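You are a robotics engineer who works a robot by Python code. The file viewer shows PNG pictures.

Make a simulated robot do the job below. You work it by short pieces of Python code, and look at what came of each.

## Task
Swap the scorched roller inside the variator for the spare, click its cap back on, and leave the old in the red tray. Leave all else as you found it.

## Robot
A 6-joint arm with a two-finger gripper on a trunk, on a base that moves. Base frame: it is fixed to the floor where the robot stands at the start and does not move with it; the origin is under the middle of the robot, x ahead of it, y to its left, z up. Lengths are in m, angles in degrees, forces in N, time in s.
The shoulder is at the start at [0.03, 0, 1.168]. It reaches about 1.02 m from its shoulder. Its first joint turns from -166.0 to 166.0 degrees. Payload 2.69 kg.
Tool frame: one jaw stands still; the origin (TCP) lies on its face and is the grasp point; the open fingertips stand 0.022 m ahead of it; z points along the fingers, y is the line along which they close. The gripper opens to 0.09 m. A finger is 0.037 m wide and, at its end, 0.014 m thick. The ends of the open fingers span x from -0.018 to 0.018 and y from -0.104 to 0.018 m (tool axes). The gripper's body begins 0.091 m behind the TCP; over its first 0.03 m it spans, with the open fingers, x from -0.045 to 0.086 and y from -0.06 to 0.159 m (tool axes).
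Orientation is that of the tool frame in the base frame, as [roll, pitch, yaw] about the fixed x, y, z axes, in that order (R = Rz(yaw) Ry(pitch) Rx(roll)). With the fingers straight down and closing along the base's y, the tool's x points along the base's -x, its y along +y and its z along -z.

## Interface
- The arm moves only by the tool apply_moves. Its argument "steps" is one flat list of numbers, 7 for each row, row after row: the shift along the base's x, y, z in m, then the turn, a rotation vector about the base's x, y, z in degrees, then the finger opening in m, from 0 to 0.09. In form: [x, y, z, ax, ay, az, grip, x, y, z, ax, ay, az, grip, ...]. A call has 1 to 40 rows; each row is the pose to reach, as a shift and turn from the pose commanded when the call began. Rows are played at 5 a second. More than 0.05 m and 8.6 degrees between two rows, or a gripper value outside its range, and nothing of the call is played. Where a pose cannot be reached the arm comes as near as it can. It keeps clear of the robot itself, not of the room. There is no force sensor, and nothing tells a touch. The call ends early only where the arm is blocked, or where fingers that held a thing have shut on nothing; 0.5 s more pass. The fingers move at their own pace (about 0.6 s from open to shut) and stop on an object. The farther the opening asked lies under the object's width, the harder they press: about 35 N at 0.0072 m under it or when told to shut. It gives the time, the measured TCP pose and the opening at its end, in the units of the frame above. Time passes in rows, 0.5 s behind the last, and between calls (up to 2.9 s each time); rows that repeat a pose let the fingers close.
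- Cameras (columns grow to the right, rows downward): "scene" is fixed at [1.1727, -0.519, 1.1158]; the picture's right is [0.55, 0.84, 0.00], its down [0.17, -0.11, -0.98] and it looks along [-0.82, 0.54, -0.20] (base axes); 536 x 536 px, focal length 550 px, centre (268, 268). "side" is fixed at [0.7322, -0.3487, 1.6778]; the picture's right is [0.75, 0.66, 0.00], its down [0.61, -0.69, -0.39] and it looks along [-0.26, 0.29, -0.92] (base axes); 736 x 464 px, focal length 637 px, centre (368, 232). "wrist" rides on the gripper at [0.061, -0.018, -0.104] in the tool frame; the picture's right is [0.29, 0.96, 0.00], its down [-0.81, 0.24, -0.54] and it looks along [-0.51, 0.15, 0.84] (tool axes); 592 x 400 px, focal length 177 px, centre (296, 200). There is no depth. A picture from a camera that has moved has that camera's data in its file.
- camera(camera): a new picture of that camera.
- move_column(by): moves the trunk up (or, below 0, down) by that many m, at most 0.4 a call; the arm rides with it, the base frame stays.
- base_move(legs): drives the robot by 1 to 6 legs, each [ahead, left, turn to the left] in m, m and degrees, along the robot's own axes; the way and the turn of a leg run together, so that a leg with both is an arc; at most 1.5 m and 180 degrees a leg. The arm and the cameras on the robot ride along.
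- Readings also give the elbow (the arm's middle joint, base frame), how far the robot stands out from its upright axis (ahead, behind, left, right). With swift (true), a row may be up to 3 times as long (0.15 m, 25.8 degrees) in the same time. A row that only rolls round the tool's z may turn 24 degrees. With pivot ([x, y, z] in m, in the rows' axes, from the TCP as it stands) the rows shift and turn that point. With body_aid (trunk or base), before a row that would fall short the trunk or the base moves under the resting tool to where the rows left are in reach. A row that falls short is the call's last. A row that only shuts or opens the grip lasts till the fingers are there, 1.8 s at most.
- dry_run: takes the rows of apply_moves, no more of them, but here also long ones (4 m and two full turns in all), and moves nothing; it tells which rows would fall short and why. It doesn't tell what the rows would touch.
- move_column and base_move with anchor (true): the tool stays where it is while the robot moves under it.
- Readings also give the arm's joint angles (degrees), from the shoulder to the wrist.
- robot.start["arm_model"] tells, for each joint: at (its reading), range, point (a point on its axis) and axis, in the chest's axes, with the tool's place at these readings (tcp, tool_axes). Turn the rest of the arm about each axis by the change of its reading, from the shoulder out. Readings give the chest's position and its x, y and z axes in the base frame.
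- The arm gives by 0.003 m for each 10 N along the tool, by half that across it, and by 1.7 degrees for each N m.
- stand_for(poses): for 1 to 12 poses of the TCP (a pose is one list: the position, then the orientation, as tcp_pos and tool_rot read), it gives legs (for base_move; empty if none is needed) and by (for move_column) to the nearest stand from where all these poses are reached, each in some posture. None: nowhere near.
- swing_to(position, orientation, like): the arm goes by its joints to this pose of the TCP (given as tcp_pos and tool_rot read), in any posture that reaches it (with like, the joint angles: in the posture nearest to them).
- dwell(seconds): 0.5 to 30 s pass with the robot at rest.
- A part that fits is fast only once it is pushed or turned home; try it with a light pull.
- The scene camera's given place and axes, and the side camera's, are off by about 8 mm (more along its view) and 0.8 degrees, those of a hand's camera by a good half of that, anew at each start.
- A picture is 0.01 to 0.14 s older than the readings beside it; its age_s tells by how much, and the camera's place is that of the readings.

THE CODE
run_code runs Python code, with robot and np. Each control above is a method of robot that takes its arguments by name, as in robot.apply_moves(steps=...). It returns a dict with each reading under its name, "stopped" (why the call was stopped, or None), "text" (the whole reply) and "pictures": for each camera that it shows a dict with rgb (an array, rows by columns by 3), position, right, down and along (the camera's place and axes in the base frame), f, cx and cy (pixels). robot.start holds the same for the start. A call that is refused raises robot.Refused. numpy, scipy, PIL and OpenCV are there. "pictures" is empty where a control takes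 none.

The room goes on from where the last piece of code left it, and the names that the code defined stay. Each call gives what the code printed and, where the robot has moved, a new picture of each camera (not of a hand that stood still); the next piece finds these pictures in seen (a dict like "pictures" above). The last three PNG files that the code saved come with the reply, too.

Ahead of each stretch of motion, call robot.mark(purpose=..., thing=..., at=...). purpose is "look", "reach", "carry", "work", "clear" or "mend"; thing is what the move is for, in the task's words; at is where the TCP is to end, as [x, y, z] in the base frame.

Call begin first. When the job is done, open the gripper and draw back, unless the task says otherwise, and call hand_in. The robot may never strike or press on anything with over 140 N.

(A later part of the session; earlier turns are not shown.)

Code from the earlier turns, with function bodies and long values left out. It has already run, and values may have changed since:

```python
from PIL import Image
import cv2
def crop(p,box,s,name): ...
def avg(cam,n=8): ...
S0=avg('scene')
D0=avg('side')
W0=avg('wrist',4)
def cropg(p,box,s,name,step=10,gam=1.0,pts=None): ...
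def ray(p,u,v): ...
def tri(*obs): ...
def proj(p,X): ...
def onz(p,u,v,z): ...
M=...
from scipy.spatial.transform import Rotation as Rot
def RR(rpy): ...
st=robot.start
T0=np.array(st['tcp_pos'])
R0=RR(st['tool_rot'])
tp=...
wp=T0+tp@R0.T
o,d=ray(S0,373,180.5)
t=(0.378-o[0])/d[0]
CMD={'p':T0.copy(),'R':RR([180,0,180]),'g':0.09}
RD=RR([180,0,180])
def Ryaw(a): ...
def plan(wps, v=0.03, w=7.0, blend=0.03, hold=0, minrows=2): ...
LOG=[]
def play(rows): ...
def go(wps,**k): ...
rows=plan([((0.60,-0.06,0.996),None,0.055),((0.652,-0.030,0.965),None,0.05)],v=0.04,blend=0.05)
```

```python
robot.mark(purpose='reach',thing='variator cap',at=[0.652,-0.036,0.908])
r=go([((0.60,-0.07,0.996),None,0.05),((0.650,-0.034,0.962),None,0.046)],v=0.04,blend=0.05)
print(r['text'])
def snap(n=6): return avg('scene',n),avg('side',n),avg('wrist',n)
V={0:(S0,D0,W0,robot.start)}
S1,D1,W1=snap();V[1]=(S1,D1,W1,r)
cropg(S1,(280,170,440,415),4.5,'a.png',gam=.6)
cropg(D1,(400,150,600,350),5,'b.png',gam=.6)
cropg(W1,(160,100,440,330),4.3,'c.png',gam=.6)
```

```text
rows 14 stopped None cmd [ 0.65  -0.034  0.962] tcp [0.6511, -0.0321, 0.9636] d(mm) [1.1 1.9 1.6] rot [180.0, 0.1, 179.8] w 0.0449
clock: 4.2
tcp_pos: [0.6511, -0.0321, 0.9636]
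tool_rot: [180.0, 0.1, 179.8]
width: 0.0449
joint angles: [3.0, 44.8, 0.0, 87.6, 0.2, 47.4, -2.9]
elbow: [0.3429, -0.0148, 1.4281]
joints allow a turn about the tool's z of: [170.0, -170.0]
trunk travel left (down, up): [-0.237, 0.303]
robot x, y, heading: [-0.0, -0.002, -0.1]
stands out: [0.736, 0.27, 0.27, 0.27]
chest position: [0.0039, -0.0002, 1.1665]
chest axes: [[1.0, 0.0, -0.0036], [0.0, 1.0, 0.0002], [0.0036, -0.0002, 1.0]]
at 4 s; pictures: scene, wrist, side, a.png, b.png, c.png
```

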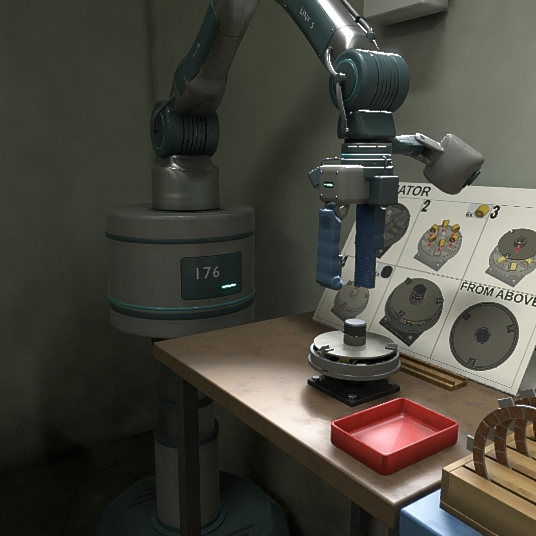

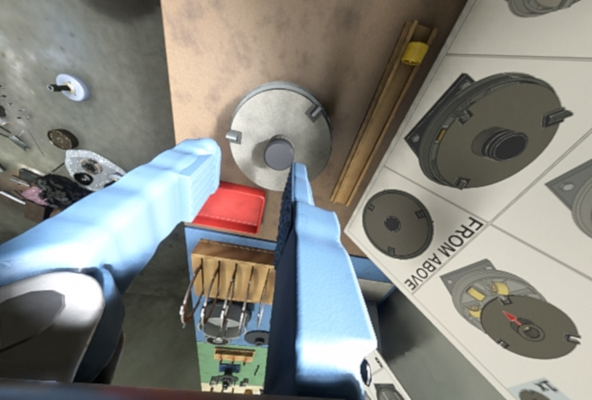

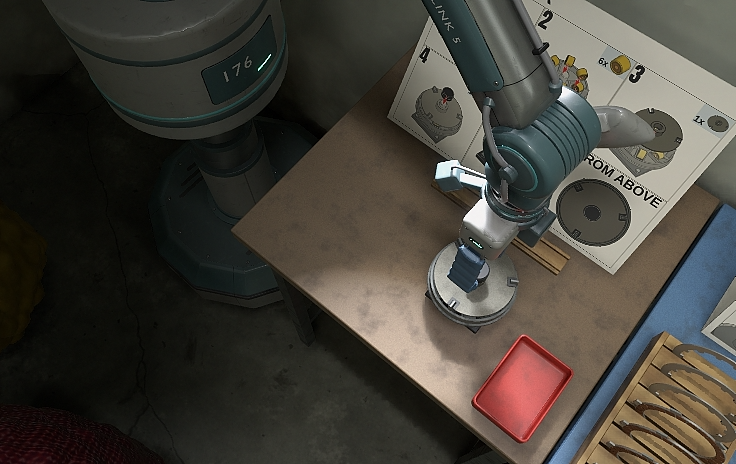

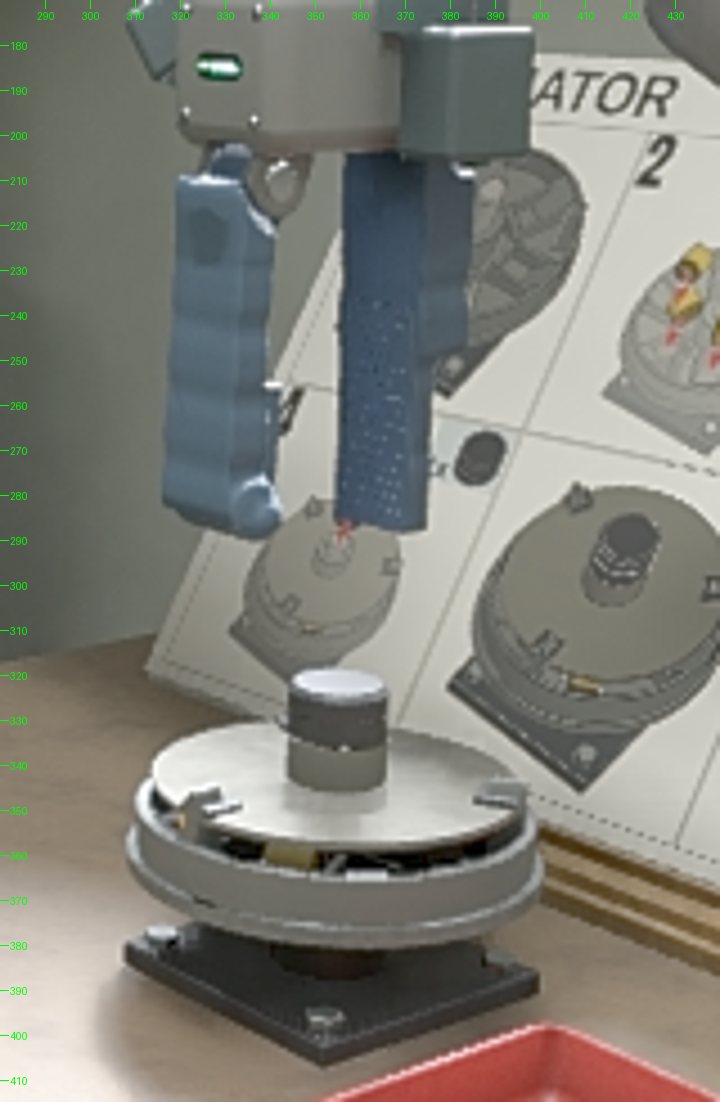

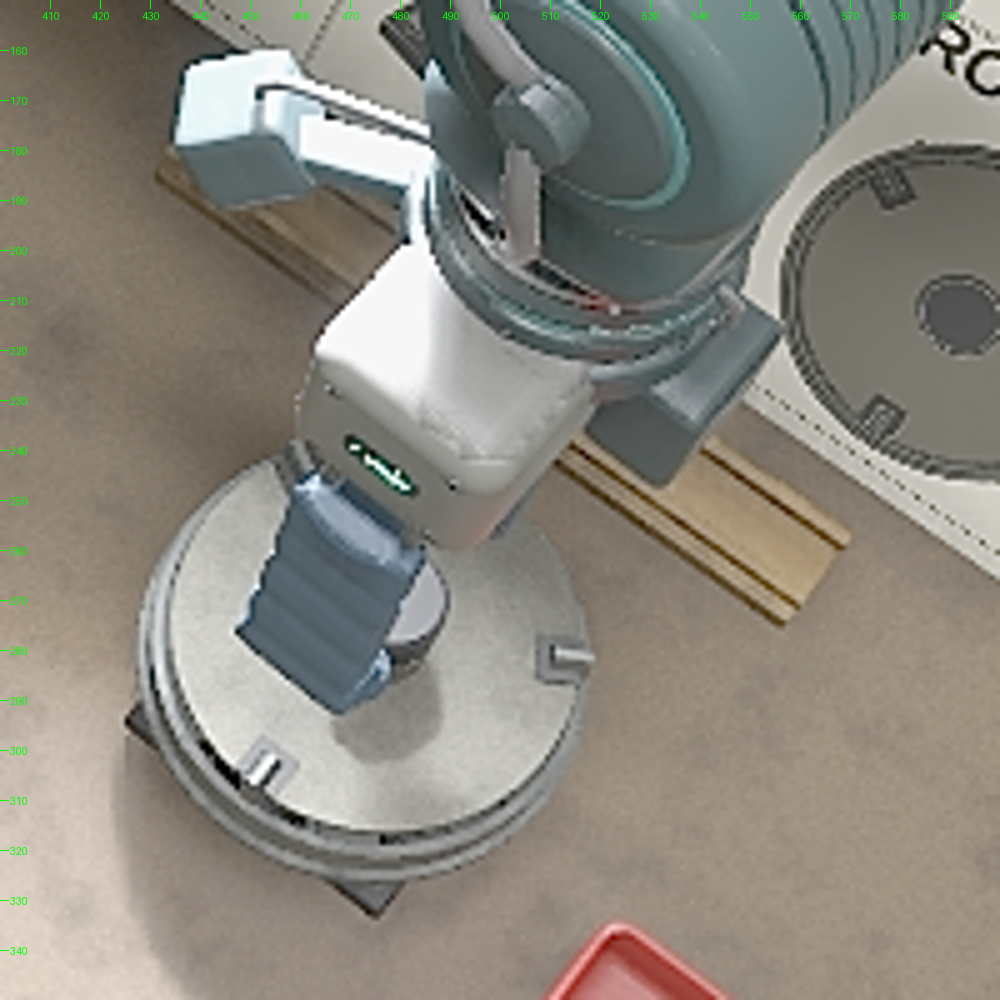

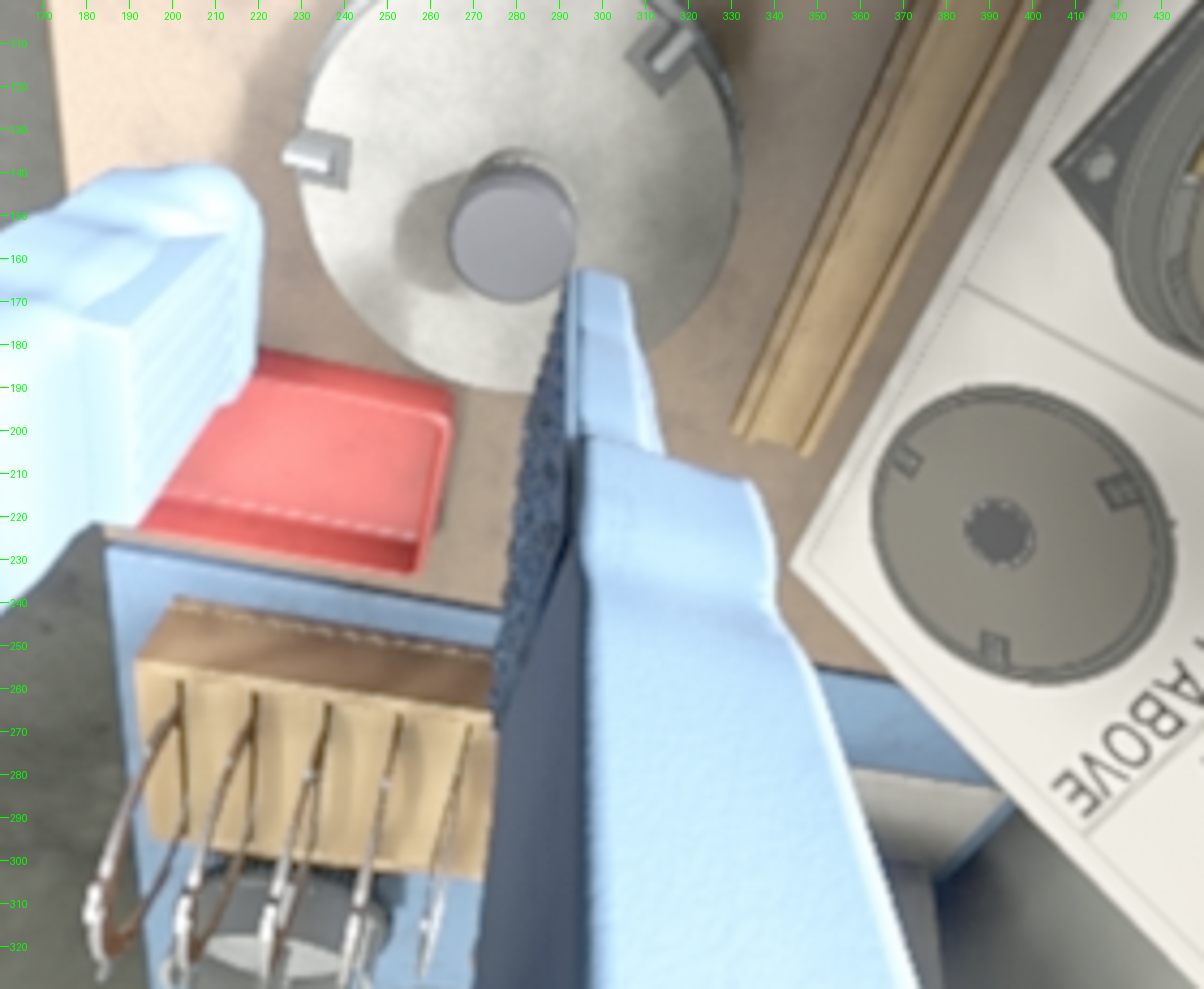

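```python
cropg(S1,(305,240,385,300),14,'a.png',gam=.6,step=5)
cropg(W1,(260,130,330,215),13,'b.png',gam=.8,step=5)
cropg(W1,(210,10,440,240),5,'c.png',gam=.8,step=10)
print({a:b for a,b in W1.items() if a!='rgb'})
```

```text
{'position': array([ 0.5903, -0.05  ,  1.0673]), 'right': array([-0.2847,  0.9586,  0.0024]), 'down': array([0.8093, 0.2391, 0.5365]), 'along': array([ 0.5137,  0.1547, -0.8439]), 'f': 177.4, 'cx': 296.0, 'cy': 200.0, 'age_s': 0.035}
at 4 s; pictures: a.png, b.png, c.png
```

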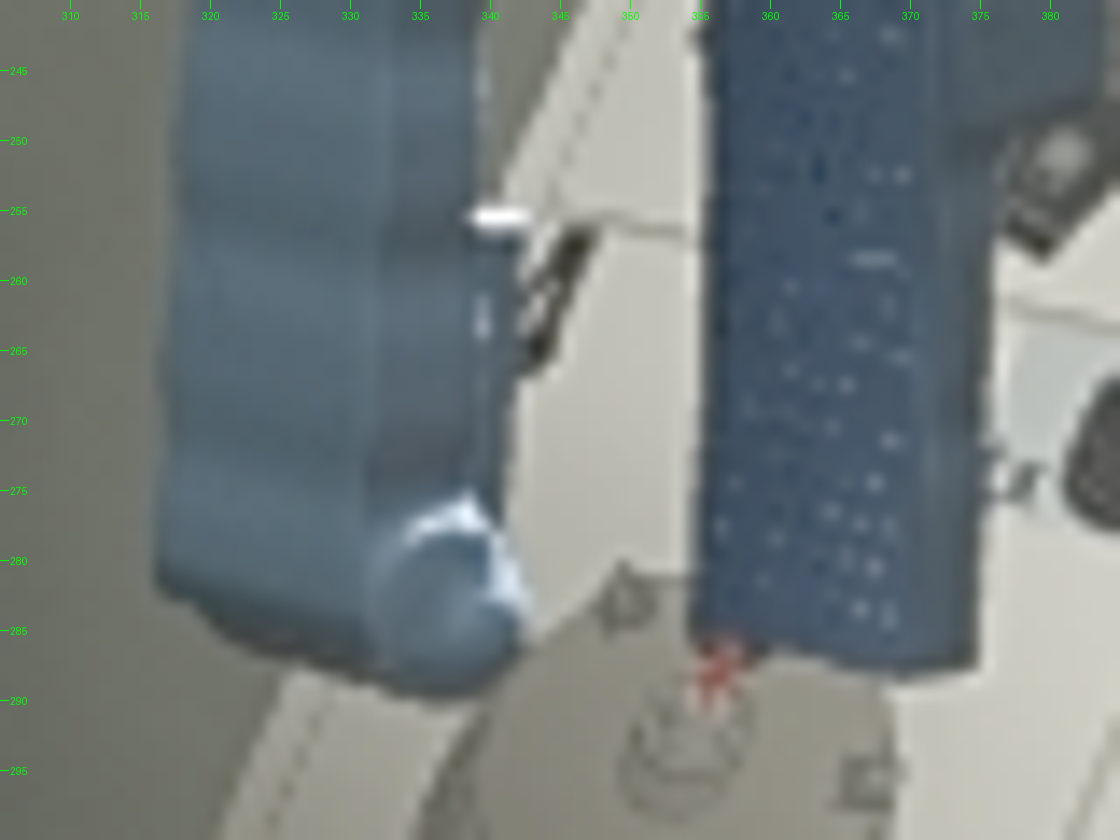

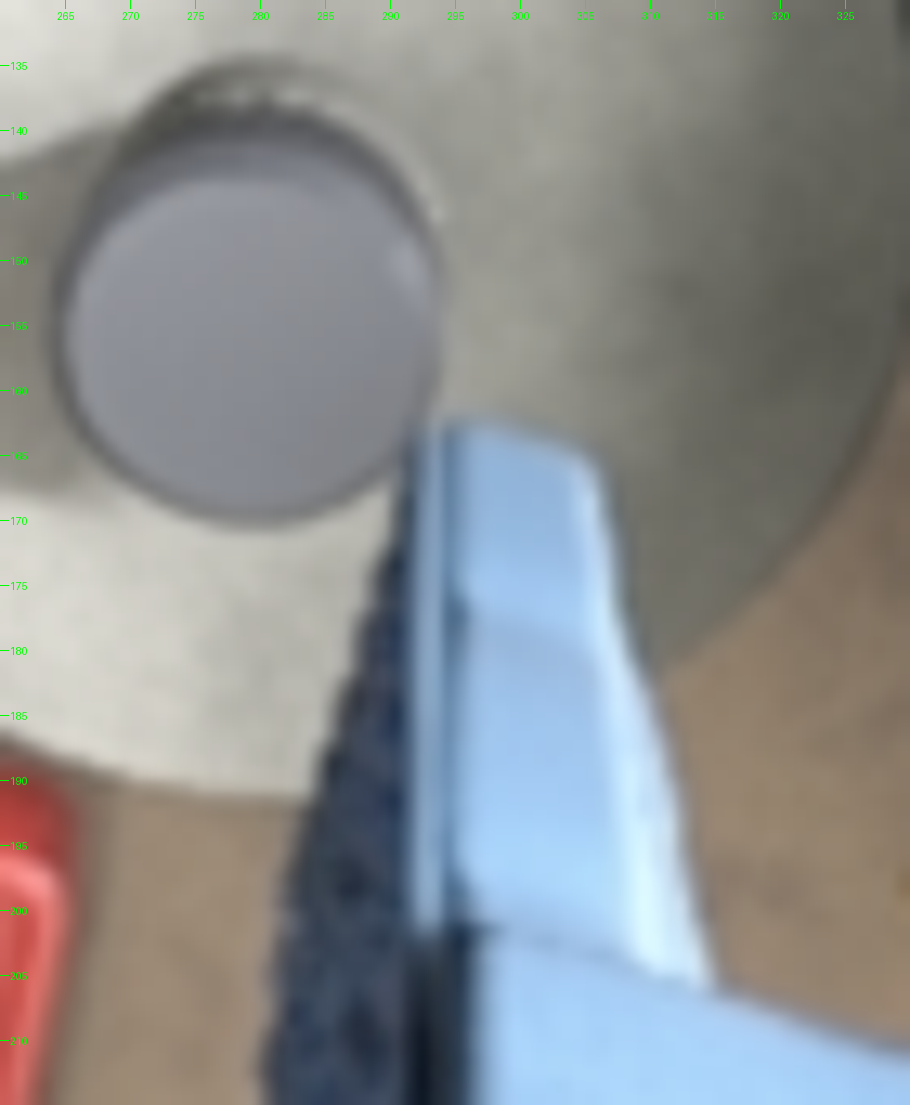

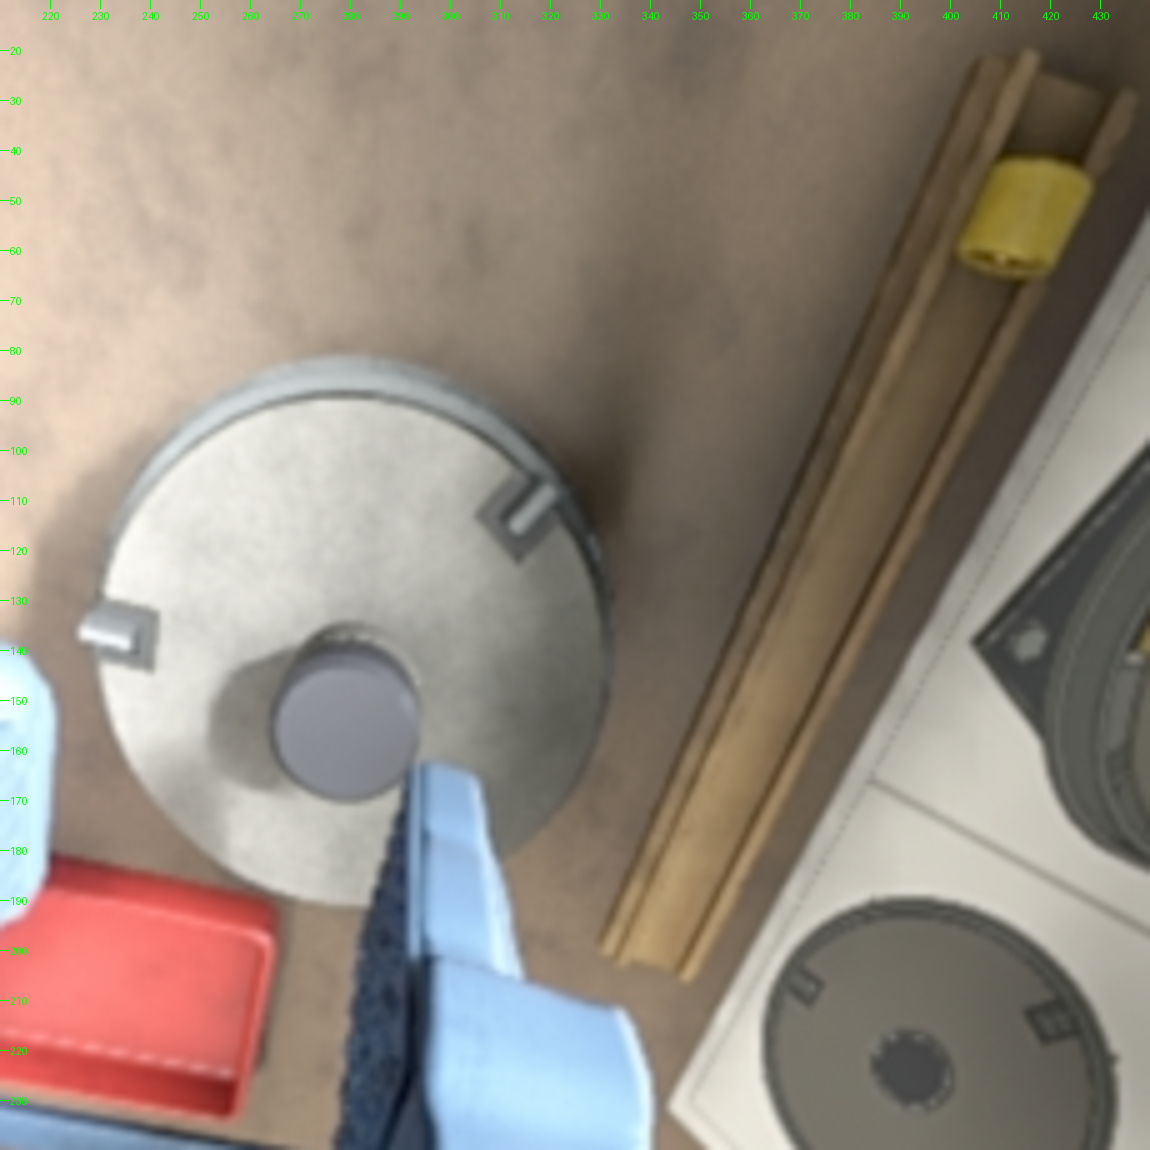

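```python
from scipy.optimize import least_squares
def toolpose(r): return np.array(r['tcp_pos']),RR(r['tool_rot'])
def camR(p): return np.stack([p['right'],p['down'],p['along']],1)
# nominal mount
ms=[]
for k in V:
    t,R=toolpose(V[k][3]);w=V[k][2];ms.append((R.T@(w['position']-t),R.T@camR(w)))
    print(ms[-1][0],Rot.from_matrix(ms[-1][1]).as_rotvec(degrees=True))
mt=np.mean([m[0] for m in ms],0);mR=Rot.from_matrix([m[1] for m in ms]).mean().as_matrix()
def corr(p,d):
    R=camR(p);q=dict(p);q['position']=p['position']+R@d[:3]
    R=R@Rot.from_rotvec(d[3:6]).as_matrix();q['right'],q['down'],q['along']=R.T
    if len(d)>6:q['f']=p['f']*(1+d[6])
    return q
def ortho(p,O,ex,ey,nx,ny,res,color=False):
    gx,gy=np.meshgrid(np.arange(nx)*res,np.arange(ny)*res)
    X=O+gx[...,None]*ex+gy[...,None]*ey
    uv=(proj(p,X)-.5).astype(np.float32)
    im=p['rgb'] if color else cv2.cvtColor(p['rgb'],cv2.COLOR_RGB2GRAY).astype(np.float32)
    return cv2.remap(im,uv[...,0],uv[...,1],cv2.INTER_CUBIC,borderValue=0)
IM={'S0':('s',S0),'D0':('d',D0),'W0':('w',W0),'W1':('w',W1),'S1':('s',S1),'D1':('d',D1)}
tracks=[{'S0':a,'D0':b} for a,b in M.values()]
names=list(M)
def add(n,k,uv):
    if n not in names: names.append(n);tracks.append({})
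    tracks[names.index(n)][k]=uv
for k,w in {'tablecorner':(373.5,153),'sheetBL':(493.5,216),'sheetBR':(387.5,313)}.items(): add(k,'W0',w)
add('captop','W1',(279,156.7));add('ribL','W1',(226,136.2));add('sheetBR','W1',(343.7,231.5));add('rail_end','W1',(348.3,206.3))
add('rib3','W1',(320.3,107.5));add('rib3','D0',(459,238))
toolobs=[('S1',1,(1,0),(354.3,285.7)),('S1',1,(-1,0),(369.5,288.3)),('S1',1,(-1,1),(375,287.6)),('W1',1,(1,0),(291.5,163)),('W1',1,(1,1),(305.7,165.5)),('W1',1,(-1,0),(281.5,199)),
('S0',0,(1,0),(55,247.5)),('S0',0,(-1,1),(68.5,250)),('D0',0,(-1,0),(122.5,267)),('D0',0,(-1,1),(128.5,262))]
CAL={'s':np.zeros(7),'d':np.zeros(7),'w':np.zeros(7)}
PE={}
def cam(k): 
    p=corr(IM[k][1],CAL[IM[k][0]])
    return corr(p,PE[k]) if k in PE else p
def BA(tr,verbose=True):
    wk=[k for k in IM if IM[k][0]=='w']
    keys=list(IM)
    UV=np.full((len(keys),len(tr),2),np.nan)
    for i,t in enumerate(tr):
        for k,uv in t.items(): UV[keys.index(k),i]=uv
    ok=~np.isnan(UV[...,0]);UV0=np.nan_to_num(UV)
    def res(x,out=False):
        for i,c in enumerate('sdw'):CAL[c]=x[7*i:7*i+7].copy()
        for i,k in enumerate(wk):PE[k]=x[25+6*i:31+6*i].copy()
        C={k:cam(k) for k in keys}
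        A=np.zeros((len(tr),3,3));b=np.zeros((len(tr),3))
        for j,k in enumerate(keys):
            p=C[k];d=p['along']+np.outer((UV0[j,:,0]-p['cx'])/p['f'],p['right'])+np.outer((UV0[j,:,1]-p['cy'])/p['f'],p['down']);d/=np.linalg.norm(d,axis=1)[:,None]
            Mm=(np.eye(3)-d[:,:,None]*d[:,None,:])*(ok[j]*(0.3 if k=='W0' else 1))[:,None,None];A+=Mm;b+=Mm@p['position']
        X=np.linalg.solve(A,b[...,None])[...,0]
        rs=[((proj(C[k],X[ok[j]])-UV[j][ok[j]])/0.5).ravel() for j,k in enumerate(keys)]
        hw,th,dz,dy=x[21:25];rt=[]
        for k,v,(sx,sy),uv in toolobs:
            t,R=toolpose(V[v][3]);c=corr(IM[k][1],CAL[IM[k][0]])
            rt.append((proj(c,t+R@np.array([sx*(0.016+hw),dy+sy*(0.01+th),0.022+dz]))-uv)/0.7)
        pr=np.r_[x[0:7]/[.006,.006,.012,.01,.01,.01,.002],x[7:14]/[.006,.006,.012,.01,.01,.01,.002],x[14:21]/[.004,.004,.006,.006,.006,.006,.002],x[21:25]/[.003,.004,.0007,.0004],x[25:]/np.tile([.0004]*3+[.002]*3,len(wk))]
        if out:return X,rs,rt
        rr=np.concatenate(rs);rr=np.sign(rr)*np.sqrt(2*(np.sqrt(1+rr**2)-1))
        return np.r_[rr,np.ravel(rt),pr]
    s=least_squares(res,np.zeros(25+6*len(wk)),x_scale=0.003)
    X,rs,rt=res(s.x,True)
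    if verbose:
        for c in 'sdw':print(c,CAL[c][:3]*1e3,np.degrees(CAL[c][3:6]),CAL[c][6])
        print('finger',s.x[21:25]*1e3,'PE',{k:np.round(v*1e3,1) for k,v in PE.items()})
        print('rms',{k:(len(a)//2,round(float(np.sqrt(np.mean(a**2))*.5),2)) for k,a in zip(keys,rs) if len(a)});print('tool',np.round(np.array(rt)*.7,1).tolist())
    return X
X=BA(tracks)
for n,x in zip(names,X):print(n,x)
```

```text
[ 0.061  -0.018  -0.1036] [-27.8367 -20.8144  71.1709]
[ 0.0606 -0.0181 -0.1038] [-27.8801 -20.5122  71.2361]
s [ -2.1817   4.4398 -12.0294] [ 0.1842 -0.1054 -0.2596] -0.00010912043046024938
d [-1.5778 -3.2732  1.54  ] [ 0.1991 -0.0076 -0.1499] -0.0004727634711313314
w [ 6.4507 -1.2824  7.1845] [-0.5133  0.1085  0.3032] -0.00027028050804549046
finger [-0.3775 -0.0843 -0.1426 -0.0521] PE {'W0': array([ 0.1,  0.1, -0. , -1.4,  0.2,  0.6]), 'W1': array([ 0. , -0. ,  0. ,  0.3,  0.2, -0.2])}
rms {'S0': (10, 0.3), 'D0': (11, 0.34), 'W0': (3, 0.42), 'W1': (5, 0.24)}
tool [[-0.5, -1.4], [0.3, 0.6], [0.3, 0.4], [0.5, -0.5], [-0.3, 0.8], [-0.3, -0.4], [0.5, 0.2], [-1.2, 0.2], [0.1, 0.2], [0.6, -0.8]]
captop [ 0.6512 -0.0412  0.8939]
platec [ 0.6518 -0.0412  0.864 ]
basecorner_top [ 0.6969 -0.084   0.806 ]
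basecorner2 [ 0.6085 -0.0871  0.806 ]
ribR [ 0.6999 -0.0112  0.8713]
ribL [ 0.6534 -0.0984  0.8708]
tablecorner [ 0.325  -0.2021  0.7968]
sheetBL [0.373  0.1016 0.8033]
sheetBR [0.7939 0.1156 0.8052]
rail_end [0.733  0.0939 0.8097]
rib3 [ 0.6014 -0.0143  0.8703]
at 4 s; pictures: none, as the robot has not moved
```

```python
BL=X[names.index('sheetBL')];BR=X[names.index('sheetBR')]
ex=(BR-BL);ex[2]=0;ex/=np.linalg.norm(ex);hy=np.cross([0,0,1],ex)
def sheetaxes(a): return hy*np.sin(np.radians(a))+np.array([0,0,1])*np.cos(np.radians(a))
best=[]
for a in np.arange(24,38,.5):
    A=ortho(cam('S0'),BL,ex,sheetaxes(a),380,220,.001)[60:];B=ortho(cam('D0'),BL,ex,sheetaxes(a),380,220,.001)[60:]
    m=(A>0)&(B>0);best.append((np.corrcoef(A[m],B[m])[0,1],a))
print(max(best));ey=sheetaxes(max(best)[1])
def match(ref,others,O,ex,ey,nx,ny,res=.001,hs=16,sr=8,step=22,thr=.9,mineig=12,hp=None):
    def prep(k):
        o=ortho(cam(k),O,ex,ey,nx,ny,res);g=cv2.GaussianBlur(o,(0,0),1.2)
        if hp:g=g-cv2.GaussianBlur(o,(0,0),hp)
        return g,o
    A,Ao=prep(ref);Bs={k:prep(k) for k in others};out=[]
    for y in range(hs+sr,ny-hs-sr,step):
        for x in range(hs+sr,nx-hs-sr,step):
            T=A[y-hs:y+hs+1,x-hs:x+hs+1]
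            if (Ao[y-hs:y+hs+1,x-hs:x+hs+1]==0).any():continue
            gy,gx=np.gradient(T);H=np.array([[np.mean(gx*gx),np.mean(gx*gy)],[np.mean(gx*gy),np.mean(gy*gy)]]);e=np.linalg.eigvalsh(H)
            if e[0]<mineig or e[0]<.2*e[1]:continue
            t={ref:tuple(proj(cam(ref),O+x*res*ex+y*res*ey))}
            for k,(B,Bo) in Bs.items():
                if (Bo[y-hs-sr:y+hs+sr+1,x-hs-sr:x+hs+sr+1]==0).any():continue
                c=cv2.matchTemplate(B[y-hs-sr:y+hs+sr+1,x-hs-sr:x+hs+sr+1],T,cv2.TM_CCOEFF_NORMED)
                j,i=np.unravel_index(c.argmax(),c.shape)
                if c[j,i]<thr or i in(0,2*sr) or j in (0,2*sr):continue
                dx=(c[j,i-1]-c[j,i+1])/(2*(c[j,i-1]-2*c[j,i]+c[j,i+1]));dy=(c[j-1,i]-c[j+1,i])/(2*(c[j-1,i]-2*c[j,i]+c[j+1,i]))
                t[k]=tuple(proj(cam(k),O+(x+i-sr+dx)*res*ex+(y+j-sr+dy)*res*ey))
            if len(t)>1:out.append(t)
    return out
tr2=match('D0',['S0','W0','W1'],BL,ex,ey,420,295,mineig=4,step=18)
print(len(tr2))
X=BA(tracks+tr2)
for n,x in zip(names,X):print(n,x)
Image.fromarray(np.vstack([np.hstack([ortho(cam(k),BL,ex,ey,560,390,.00075,True)[::-1] for k in ks]) for ks in (['S0','D0'],['W0','W1'])])).save('a.png')
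```

```text
(np.float64(0.9543238268978346), np.float64(29.5))
144
s [ -1.5226   5.026  -11.6747] [ 0.2265 -0.1542 -0.2498] -0.00021372774408212405
d [-2.8765 -3.0164  2.2283] [ 0.2253  0.0726 -0.1801] -0.00046330762654161
w [ 6.6368 -1.0388  6.0693] [-0.4566  0.0515  0.2373] 0.00026351351622941544
finger [-0.2769 -0.0487 -0.1371 -0.0516] PE {'W0': array([ 0.1,  0. , -0. , -1.4, -0.2,  0. ]), 'W1': array([0.1, 0. , 0. , 0.2, 0.5, 0.2])}
rms {'S0': (142, 0.1), 'D0': (155, 0.12), 'W0': (92, 0.25), 'W1': (48, 0.12)}
tool [[-0.5, -1.4], [0.3, 0.6], [0.4, 0.4], [0.5, -0.5], [-0.4, 0.8], [-0.3, -0.5], [0.5, 0.3], [-1.2, 0.2], [-0.0, 0.2], [0.5, -0.8]]
captop [ 0.651  -0.0412  0.8939]
platec [ 0.6515 -0.041   0.8639]
basecorner_top [ 0.6967 -0.0838  0.8058]
basecorner2 [ 0.6083 -0.087   0.8059]
ribR [ 0.6996 -0.011   0.8712]
ribL [ 0.6533 -0.0985  0.8709]
tablecorner [ 0.3249 -0.2021  0.7969]
sheetBL [0.3727 0.1016 0.8032]
sheetBR [0.7937 0.1158 0.8052]
rail_end [0.7328 0.0941 0.8097]
rib3 [ 0.6011 -0.0142  0.8701]
at 4 s; pictures: a.png
```

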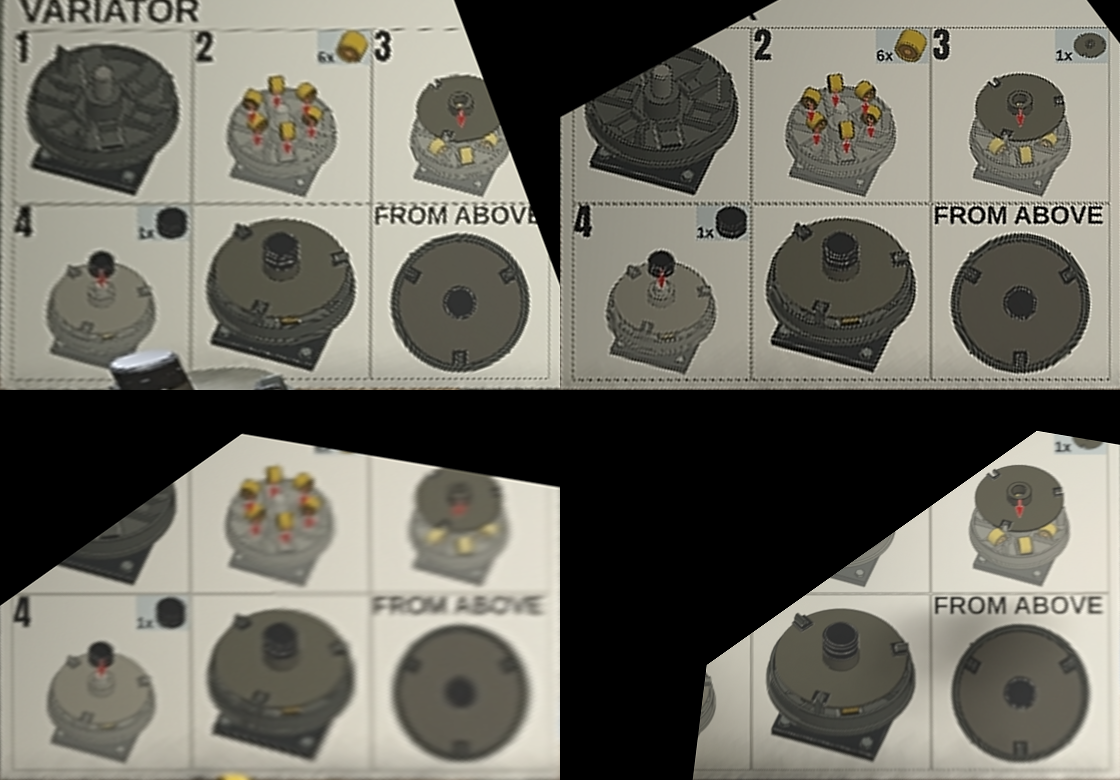

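```python
def circ(c,r,z,n=48): 
    a=np.linspace(0,2*np.pi,n,endpoint=False);return np.c_[c[0]+r*np.cos(a),c[1]+r*np.sin(a),np.full(n,z)]
C0=np.array([0.6513,-0.0412])
mod=np.r_[circ(C0,.0135,.894,32),circ(C0,.015,.878,32),circ(C0,.015,.864,32),circ(C0,.055,.864,90)]
cropg(S0,(295,305,415,415),9,'a.png',gam=.7,pts=proj(cam('S0'),mod))
cropg(D0,(415,225,535,345),8,'b.png',gam=.7,pts=proj(cam('D0'),mod))
cropg(W1,(220,75,340,200),8,'c.png',gam=.8,pts=proj(cam('W1'),mod))
```

```text
at 4 s; pictures: a.png, b.png, c.png
```

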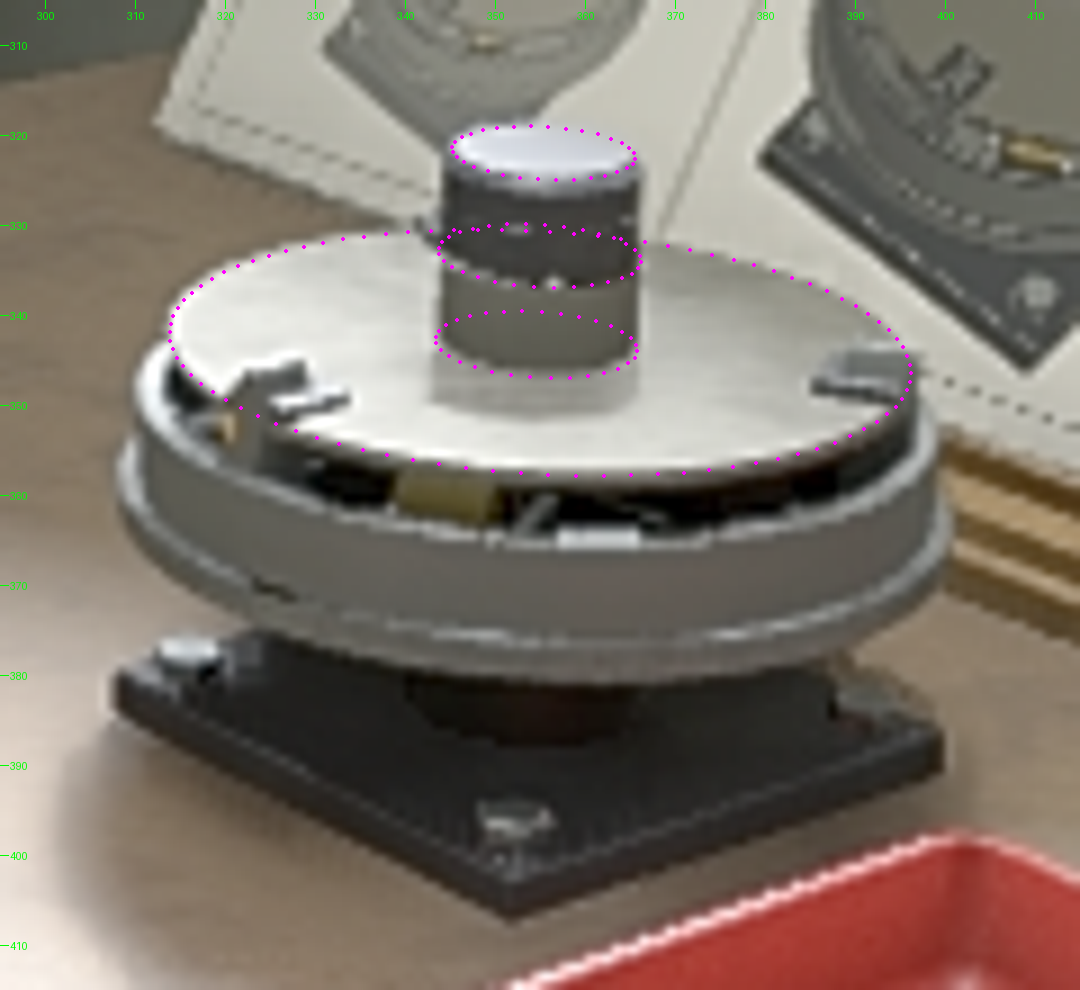

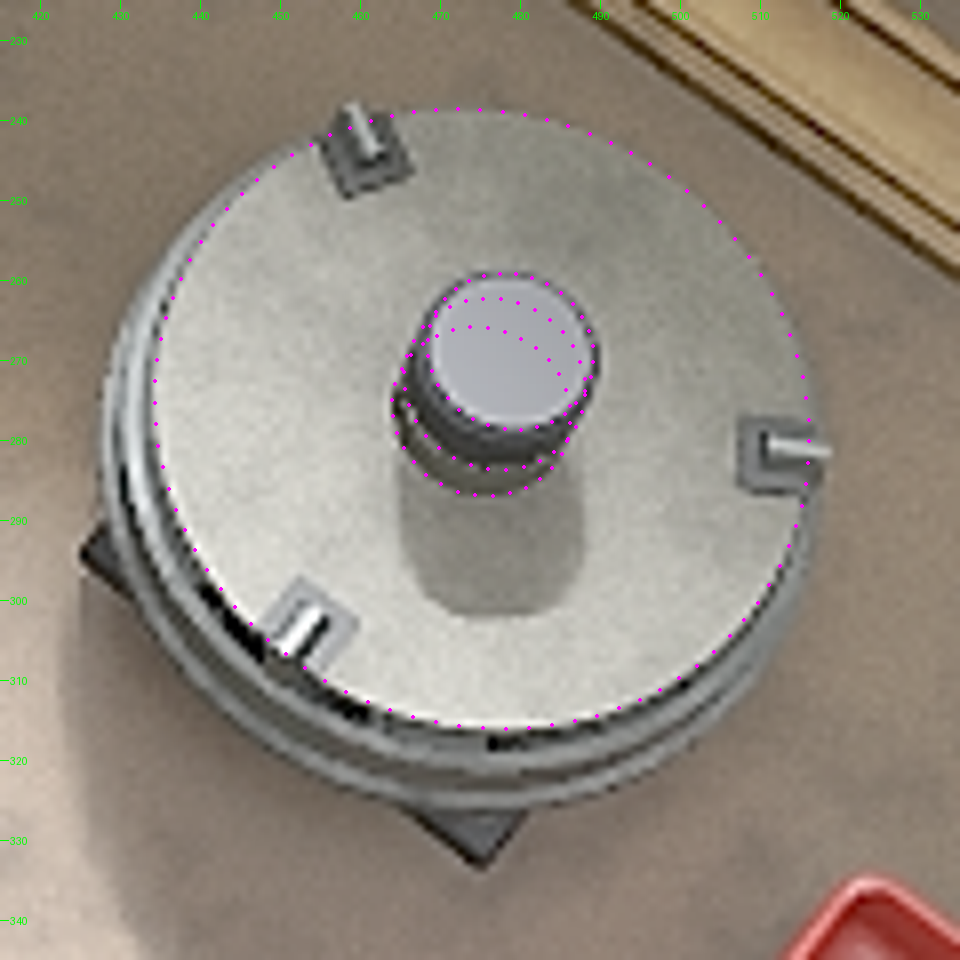

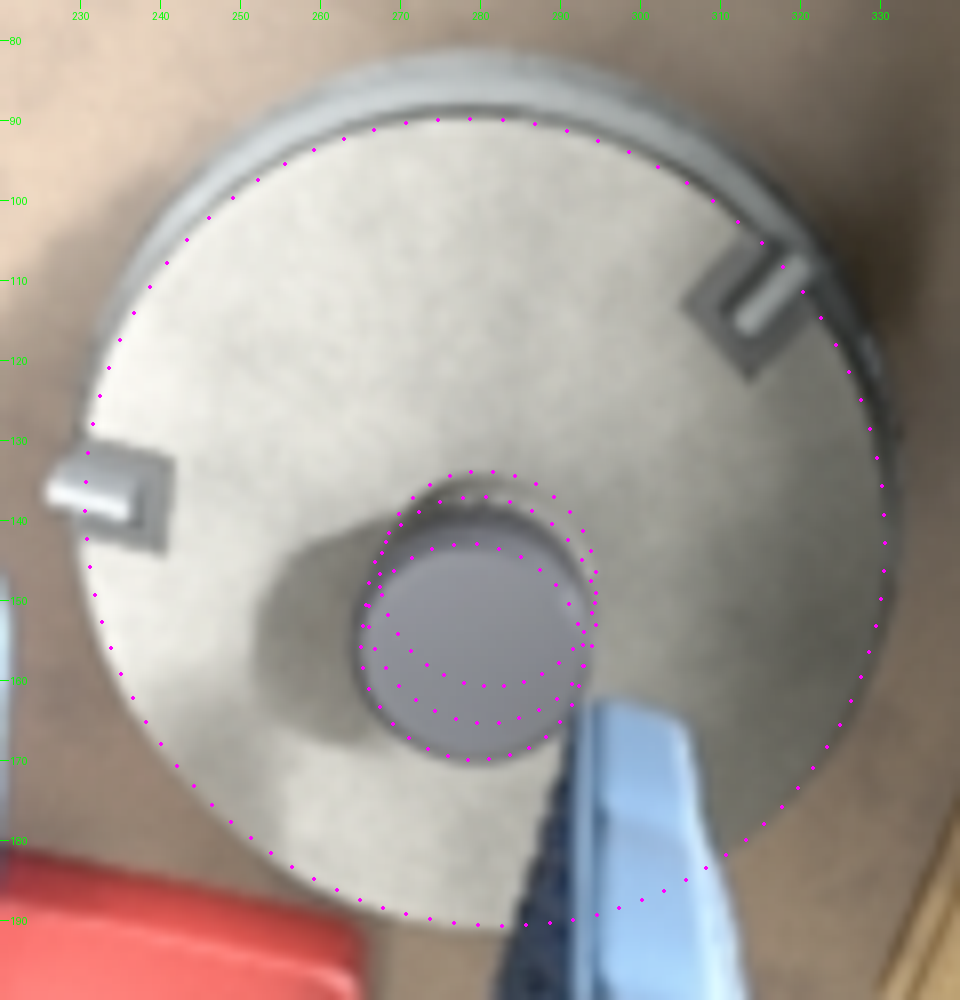

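```python
def toolx(k,v,uv,x):
    t,R=toolpose(V[v][3]);o,d=ray(corr(IM[k][1],CAL[IM[k][0]]),*uv);o=R.T@(o-t);d=R.T@d
    return o+d*(x-o[0])/d[0]
print('open knuckle',toolx('W0',0,(105,133),.0185),toolx('D0',0,(42,323),-.0185))
print('open pad near edge',toolx('W0',0,(121,133),.016),toolx('W0',0,(107,168),.016),'far',toolx('W0',0,(133,175),-.016),toolx('W0',0,(123,215),-.016))
print('45 knuckle',toolx('W1',1,(209,150),.0185),toolx('S1',1,(336.5,283.5),-.0185),toolx('S1',1,(336.5,290),-.0185),toolx('S1',1,(342.7,283.5),-.0185))
print('45 pad',toolx('W1',1,(213,155),.016),toolx('W1',1,(190,176),.016),toolx('W1',1,(218,188),-.016),toolx('W1',1,(190,223),-.016),toolx('S1',1,(342.6,256),-.016),toolx('S1',1,(341.3,275),-.016))
print('pivot',toolx('S1',1,(342,208.5),-.0185),toolx('S0',0,(20,180),-.0185))
print('fixed',toolx('S1',1,(383.5,247),-.0185),toolx('S1',1,(376,250),-.016),toolx('W1',1,(292,201),.016),toolx('W1',1,(335,212),.0185),toolx('W1',1,(297,201),.0185))
cropg(W1,(100,120,240,290),6,'a.png',gam=2.5)
cropg(W0,(0,100,160,290),5.5,'b.png',gam=.45)
cropg(S1,(300,160,400,300),7,'c.png',gam=.6)
```

```text
open knuckle [ 0.0185 -0.0886 -0.0139] [-0.0185 -0.0986 -0.0117]
open pad near edge [ 0.016  -0.0897 -0.0043] [ 0.016  -0.0706 -0.0363] far [-0.016  -0.0977  0.007 ] [-0.016  -0.078  -0.0277]
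45 knuckle [ 0.0185 -0.0476 -0.0016] [-0.0185 -0.0593  0.0067] [-0.0185 -0.059   0.0151] [-0.0185 -0.0492  0.008 ]
45 pad [ 0.016  -0.0456 -0.0011] [ 0.016  -0.045  -0.0281] [-0.016  -0.0471  0.0157] [-0.016  -0.0478 -0.0238] [-0.016  -0.0486 -0.0267] [-0.016  -0.0498 -0.0026]
pivot [-0.0185 -0.054  -0.0863] [-0.0185 -0.047  -0.0824]
fixed [-0.0185  0.0185 -0.0326] [-0.016   0.0078 -0.0292] [ 0.016   0.0006 -0.0281] [ 0.0185  0.0205 -0.0325] [ 0.0185  0.0022 -0.0311]
at 4 s; pictures: a.png, b.png, c.png
```

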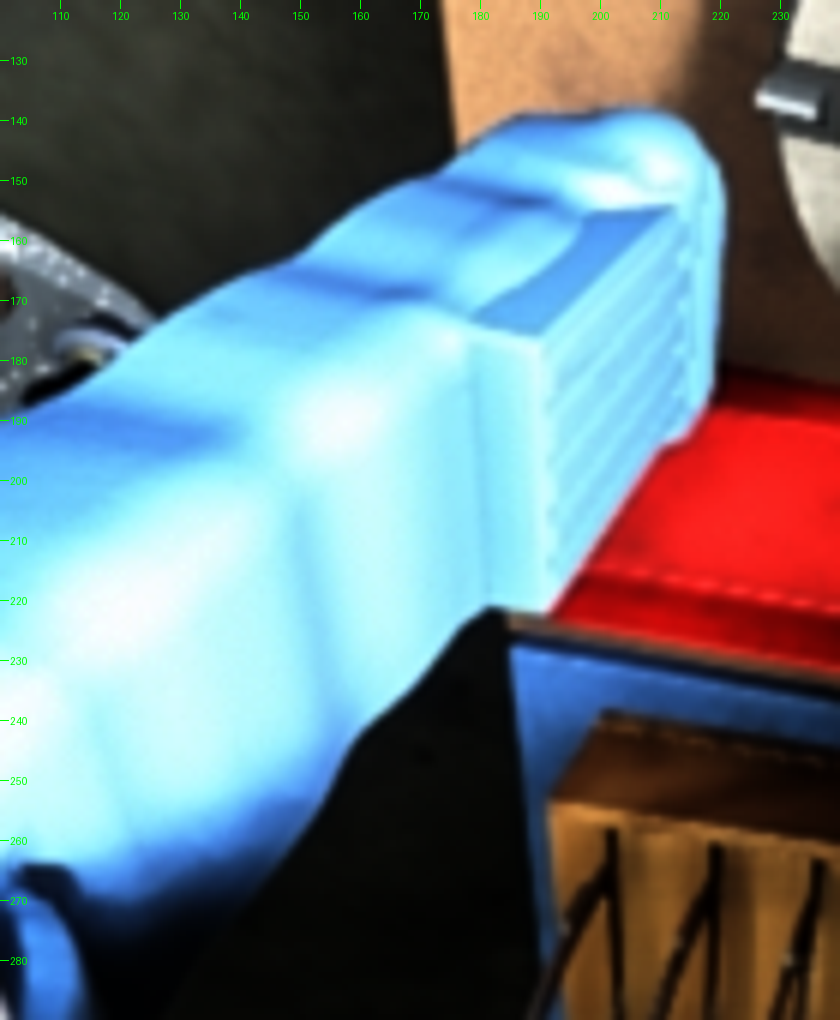

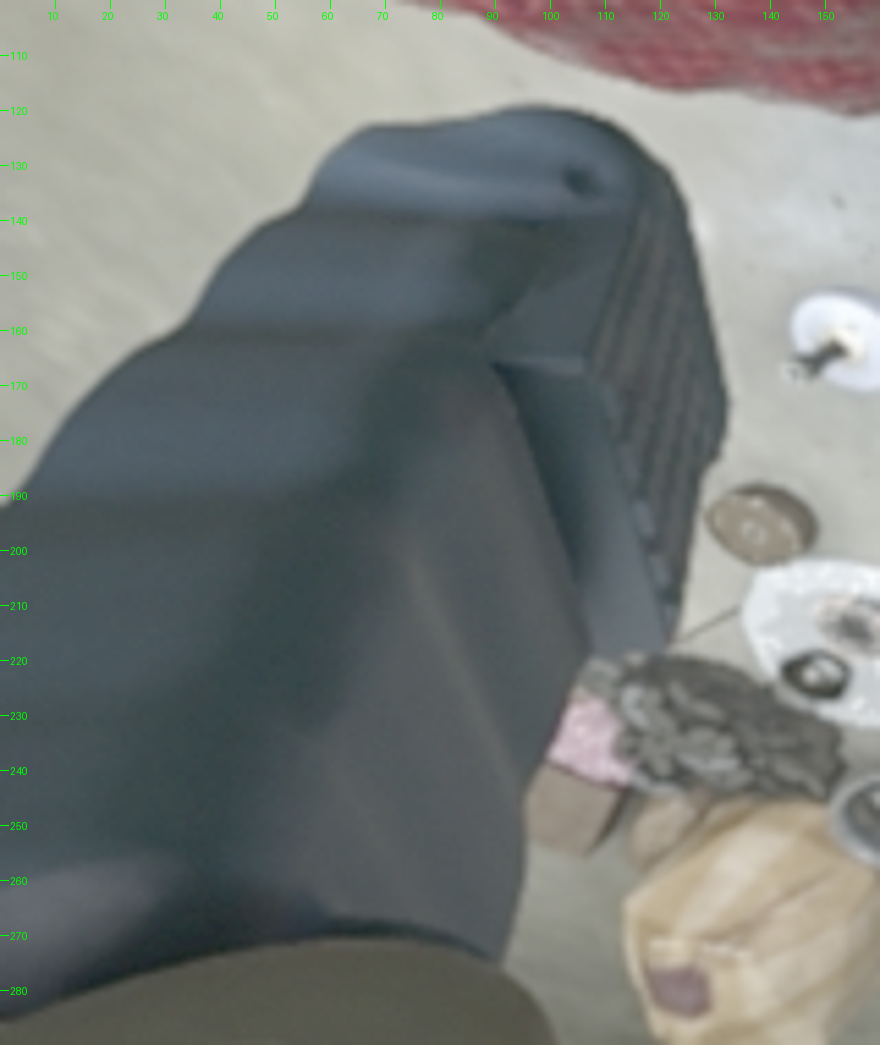

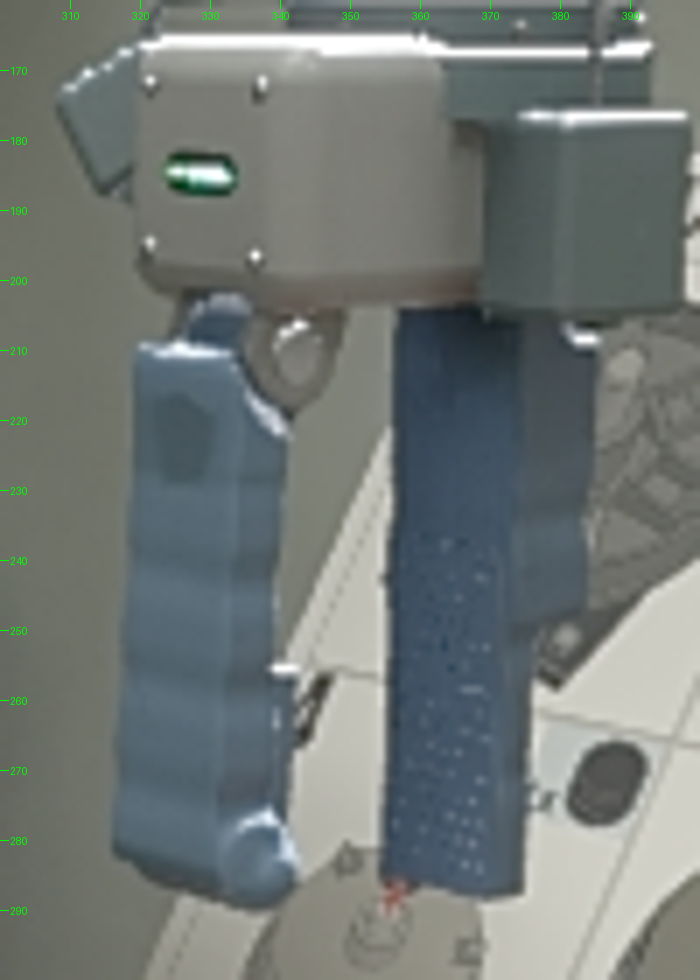

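```python
CMD['p']=np.array(r['tcp_pos'])
def Rt(yaw,tilt): return Rot.from_euler('z',yaw,degrees=True).as_matrix()@Rot.from_euler('x',tilt,degrees=True).as_matrix()@RD
def tcpF(F,R): return np.array(F)-0.022*R[:,2]
R7=Rt(0,7)
Fcap=np.array([0.6514,-0.0255,0.879])
robot.mark(purpose='reach',thing='variator cap',at=tcpF(Fcap,R7).round(4).tolist())
r=go([(tcpF(Fcap+[0,.005,.025],R7),R7,0.042),(tcpF(Fcap+[0,.0025,0],R7),R7,0.042)],v=0.016,w=4,blend=0.012)
def reg(r,n=6):
    i=max(V)+1;s,d,w=snap(n);V[i]=(s,d,w,r)
    return corr(s,CAL['s']),corr(d,CAL['d']),corr(w,CAL['w'])
def fing(r):
    t,R=toolpose(r)
    e=np.array([[x,0,.022] for x in np.linspace(-.016,.016,9)]+[[x,0,z] for x in(-.016,.016) for z in np.linspace(-.02,.018,8)])
    return t+e@R.T
s,d,w=reg(r)
mod=np.r_[circ(C0,.0135,.894,32),circ(C0,.0145,.878,32),circ(C0,.0555,.8645,90),fing(r)]
cropg(s,(305,285,405,365),11,'a.png',gam=.7,pts=proj(s,mod))
cropg(w,(180,80,380,260),5.5,'c.png',gam=.9,pts=proj(w,mod))
```

```text
rows 6 stopped None cmd [ 0.6514 -0.0257  0.9008] tcp [0.6503, -0.0263, 0.8994] d(mm) [-1.1 -0.6 -1.4] rot [172.8, -0.1, -180.0] w 0.042
at 6 s; pictures: scene, wrist, side, a.png, c.png
```

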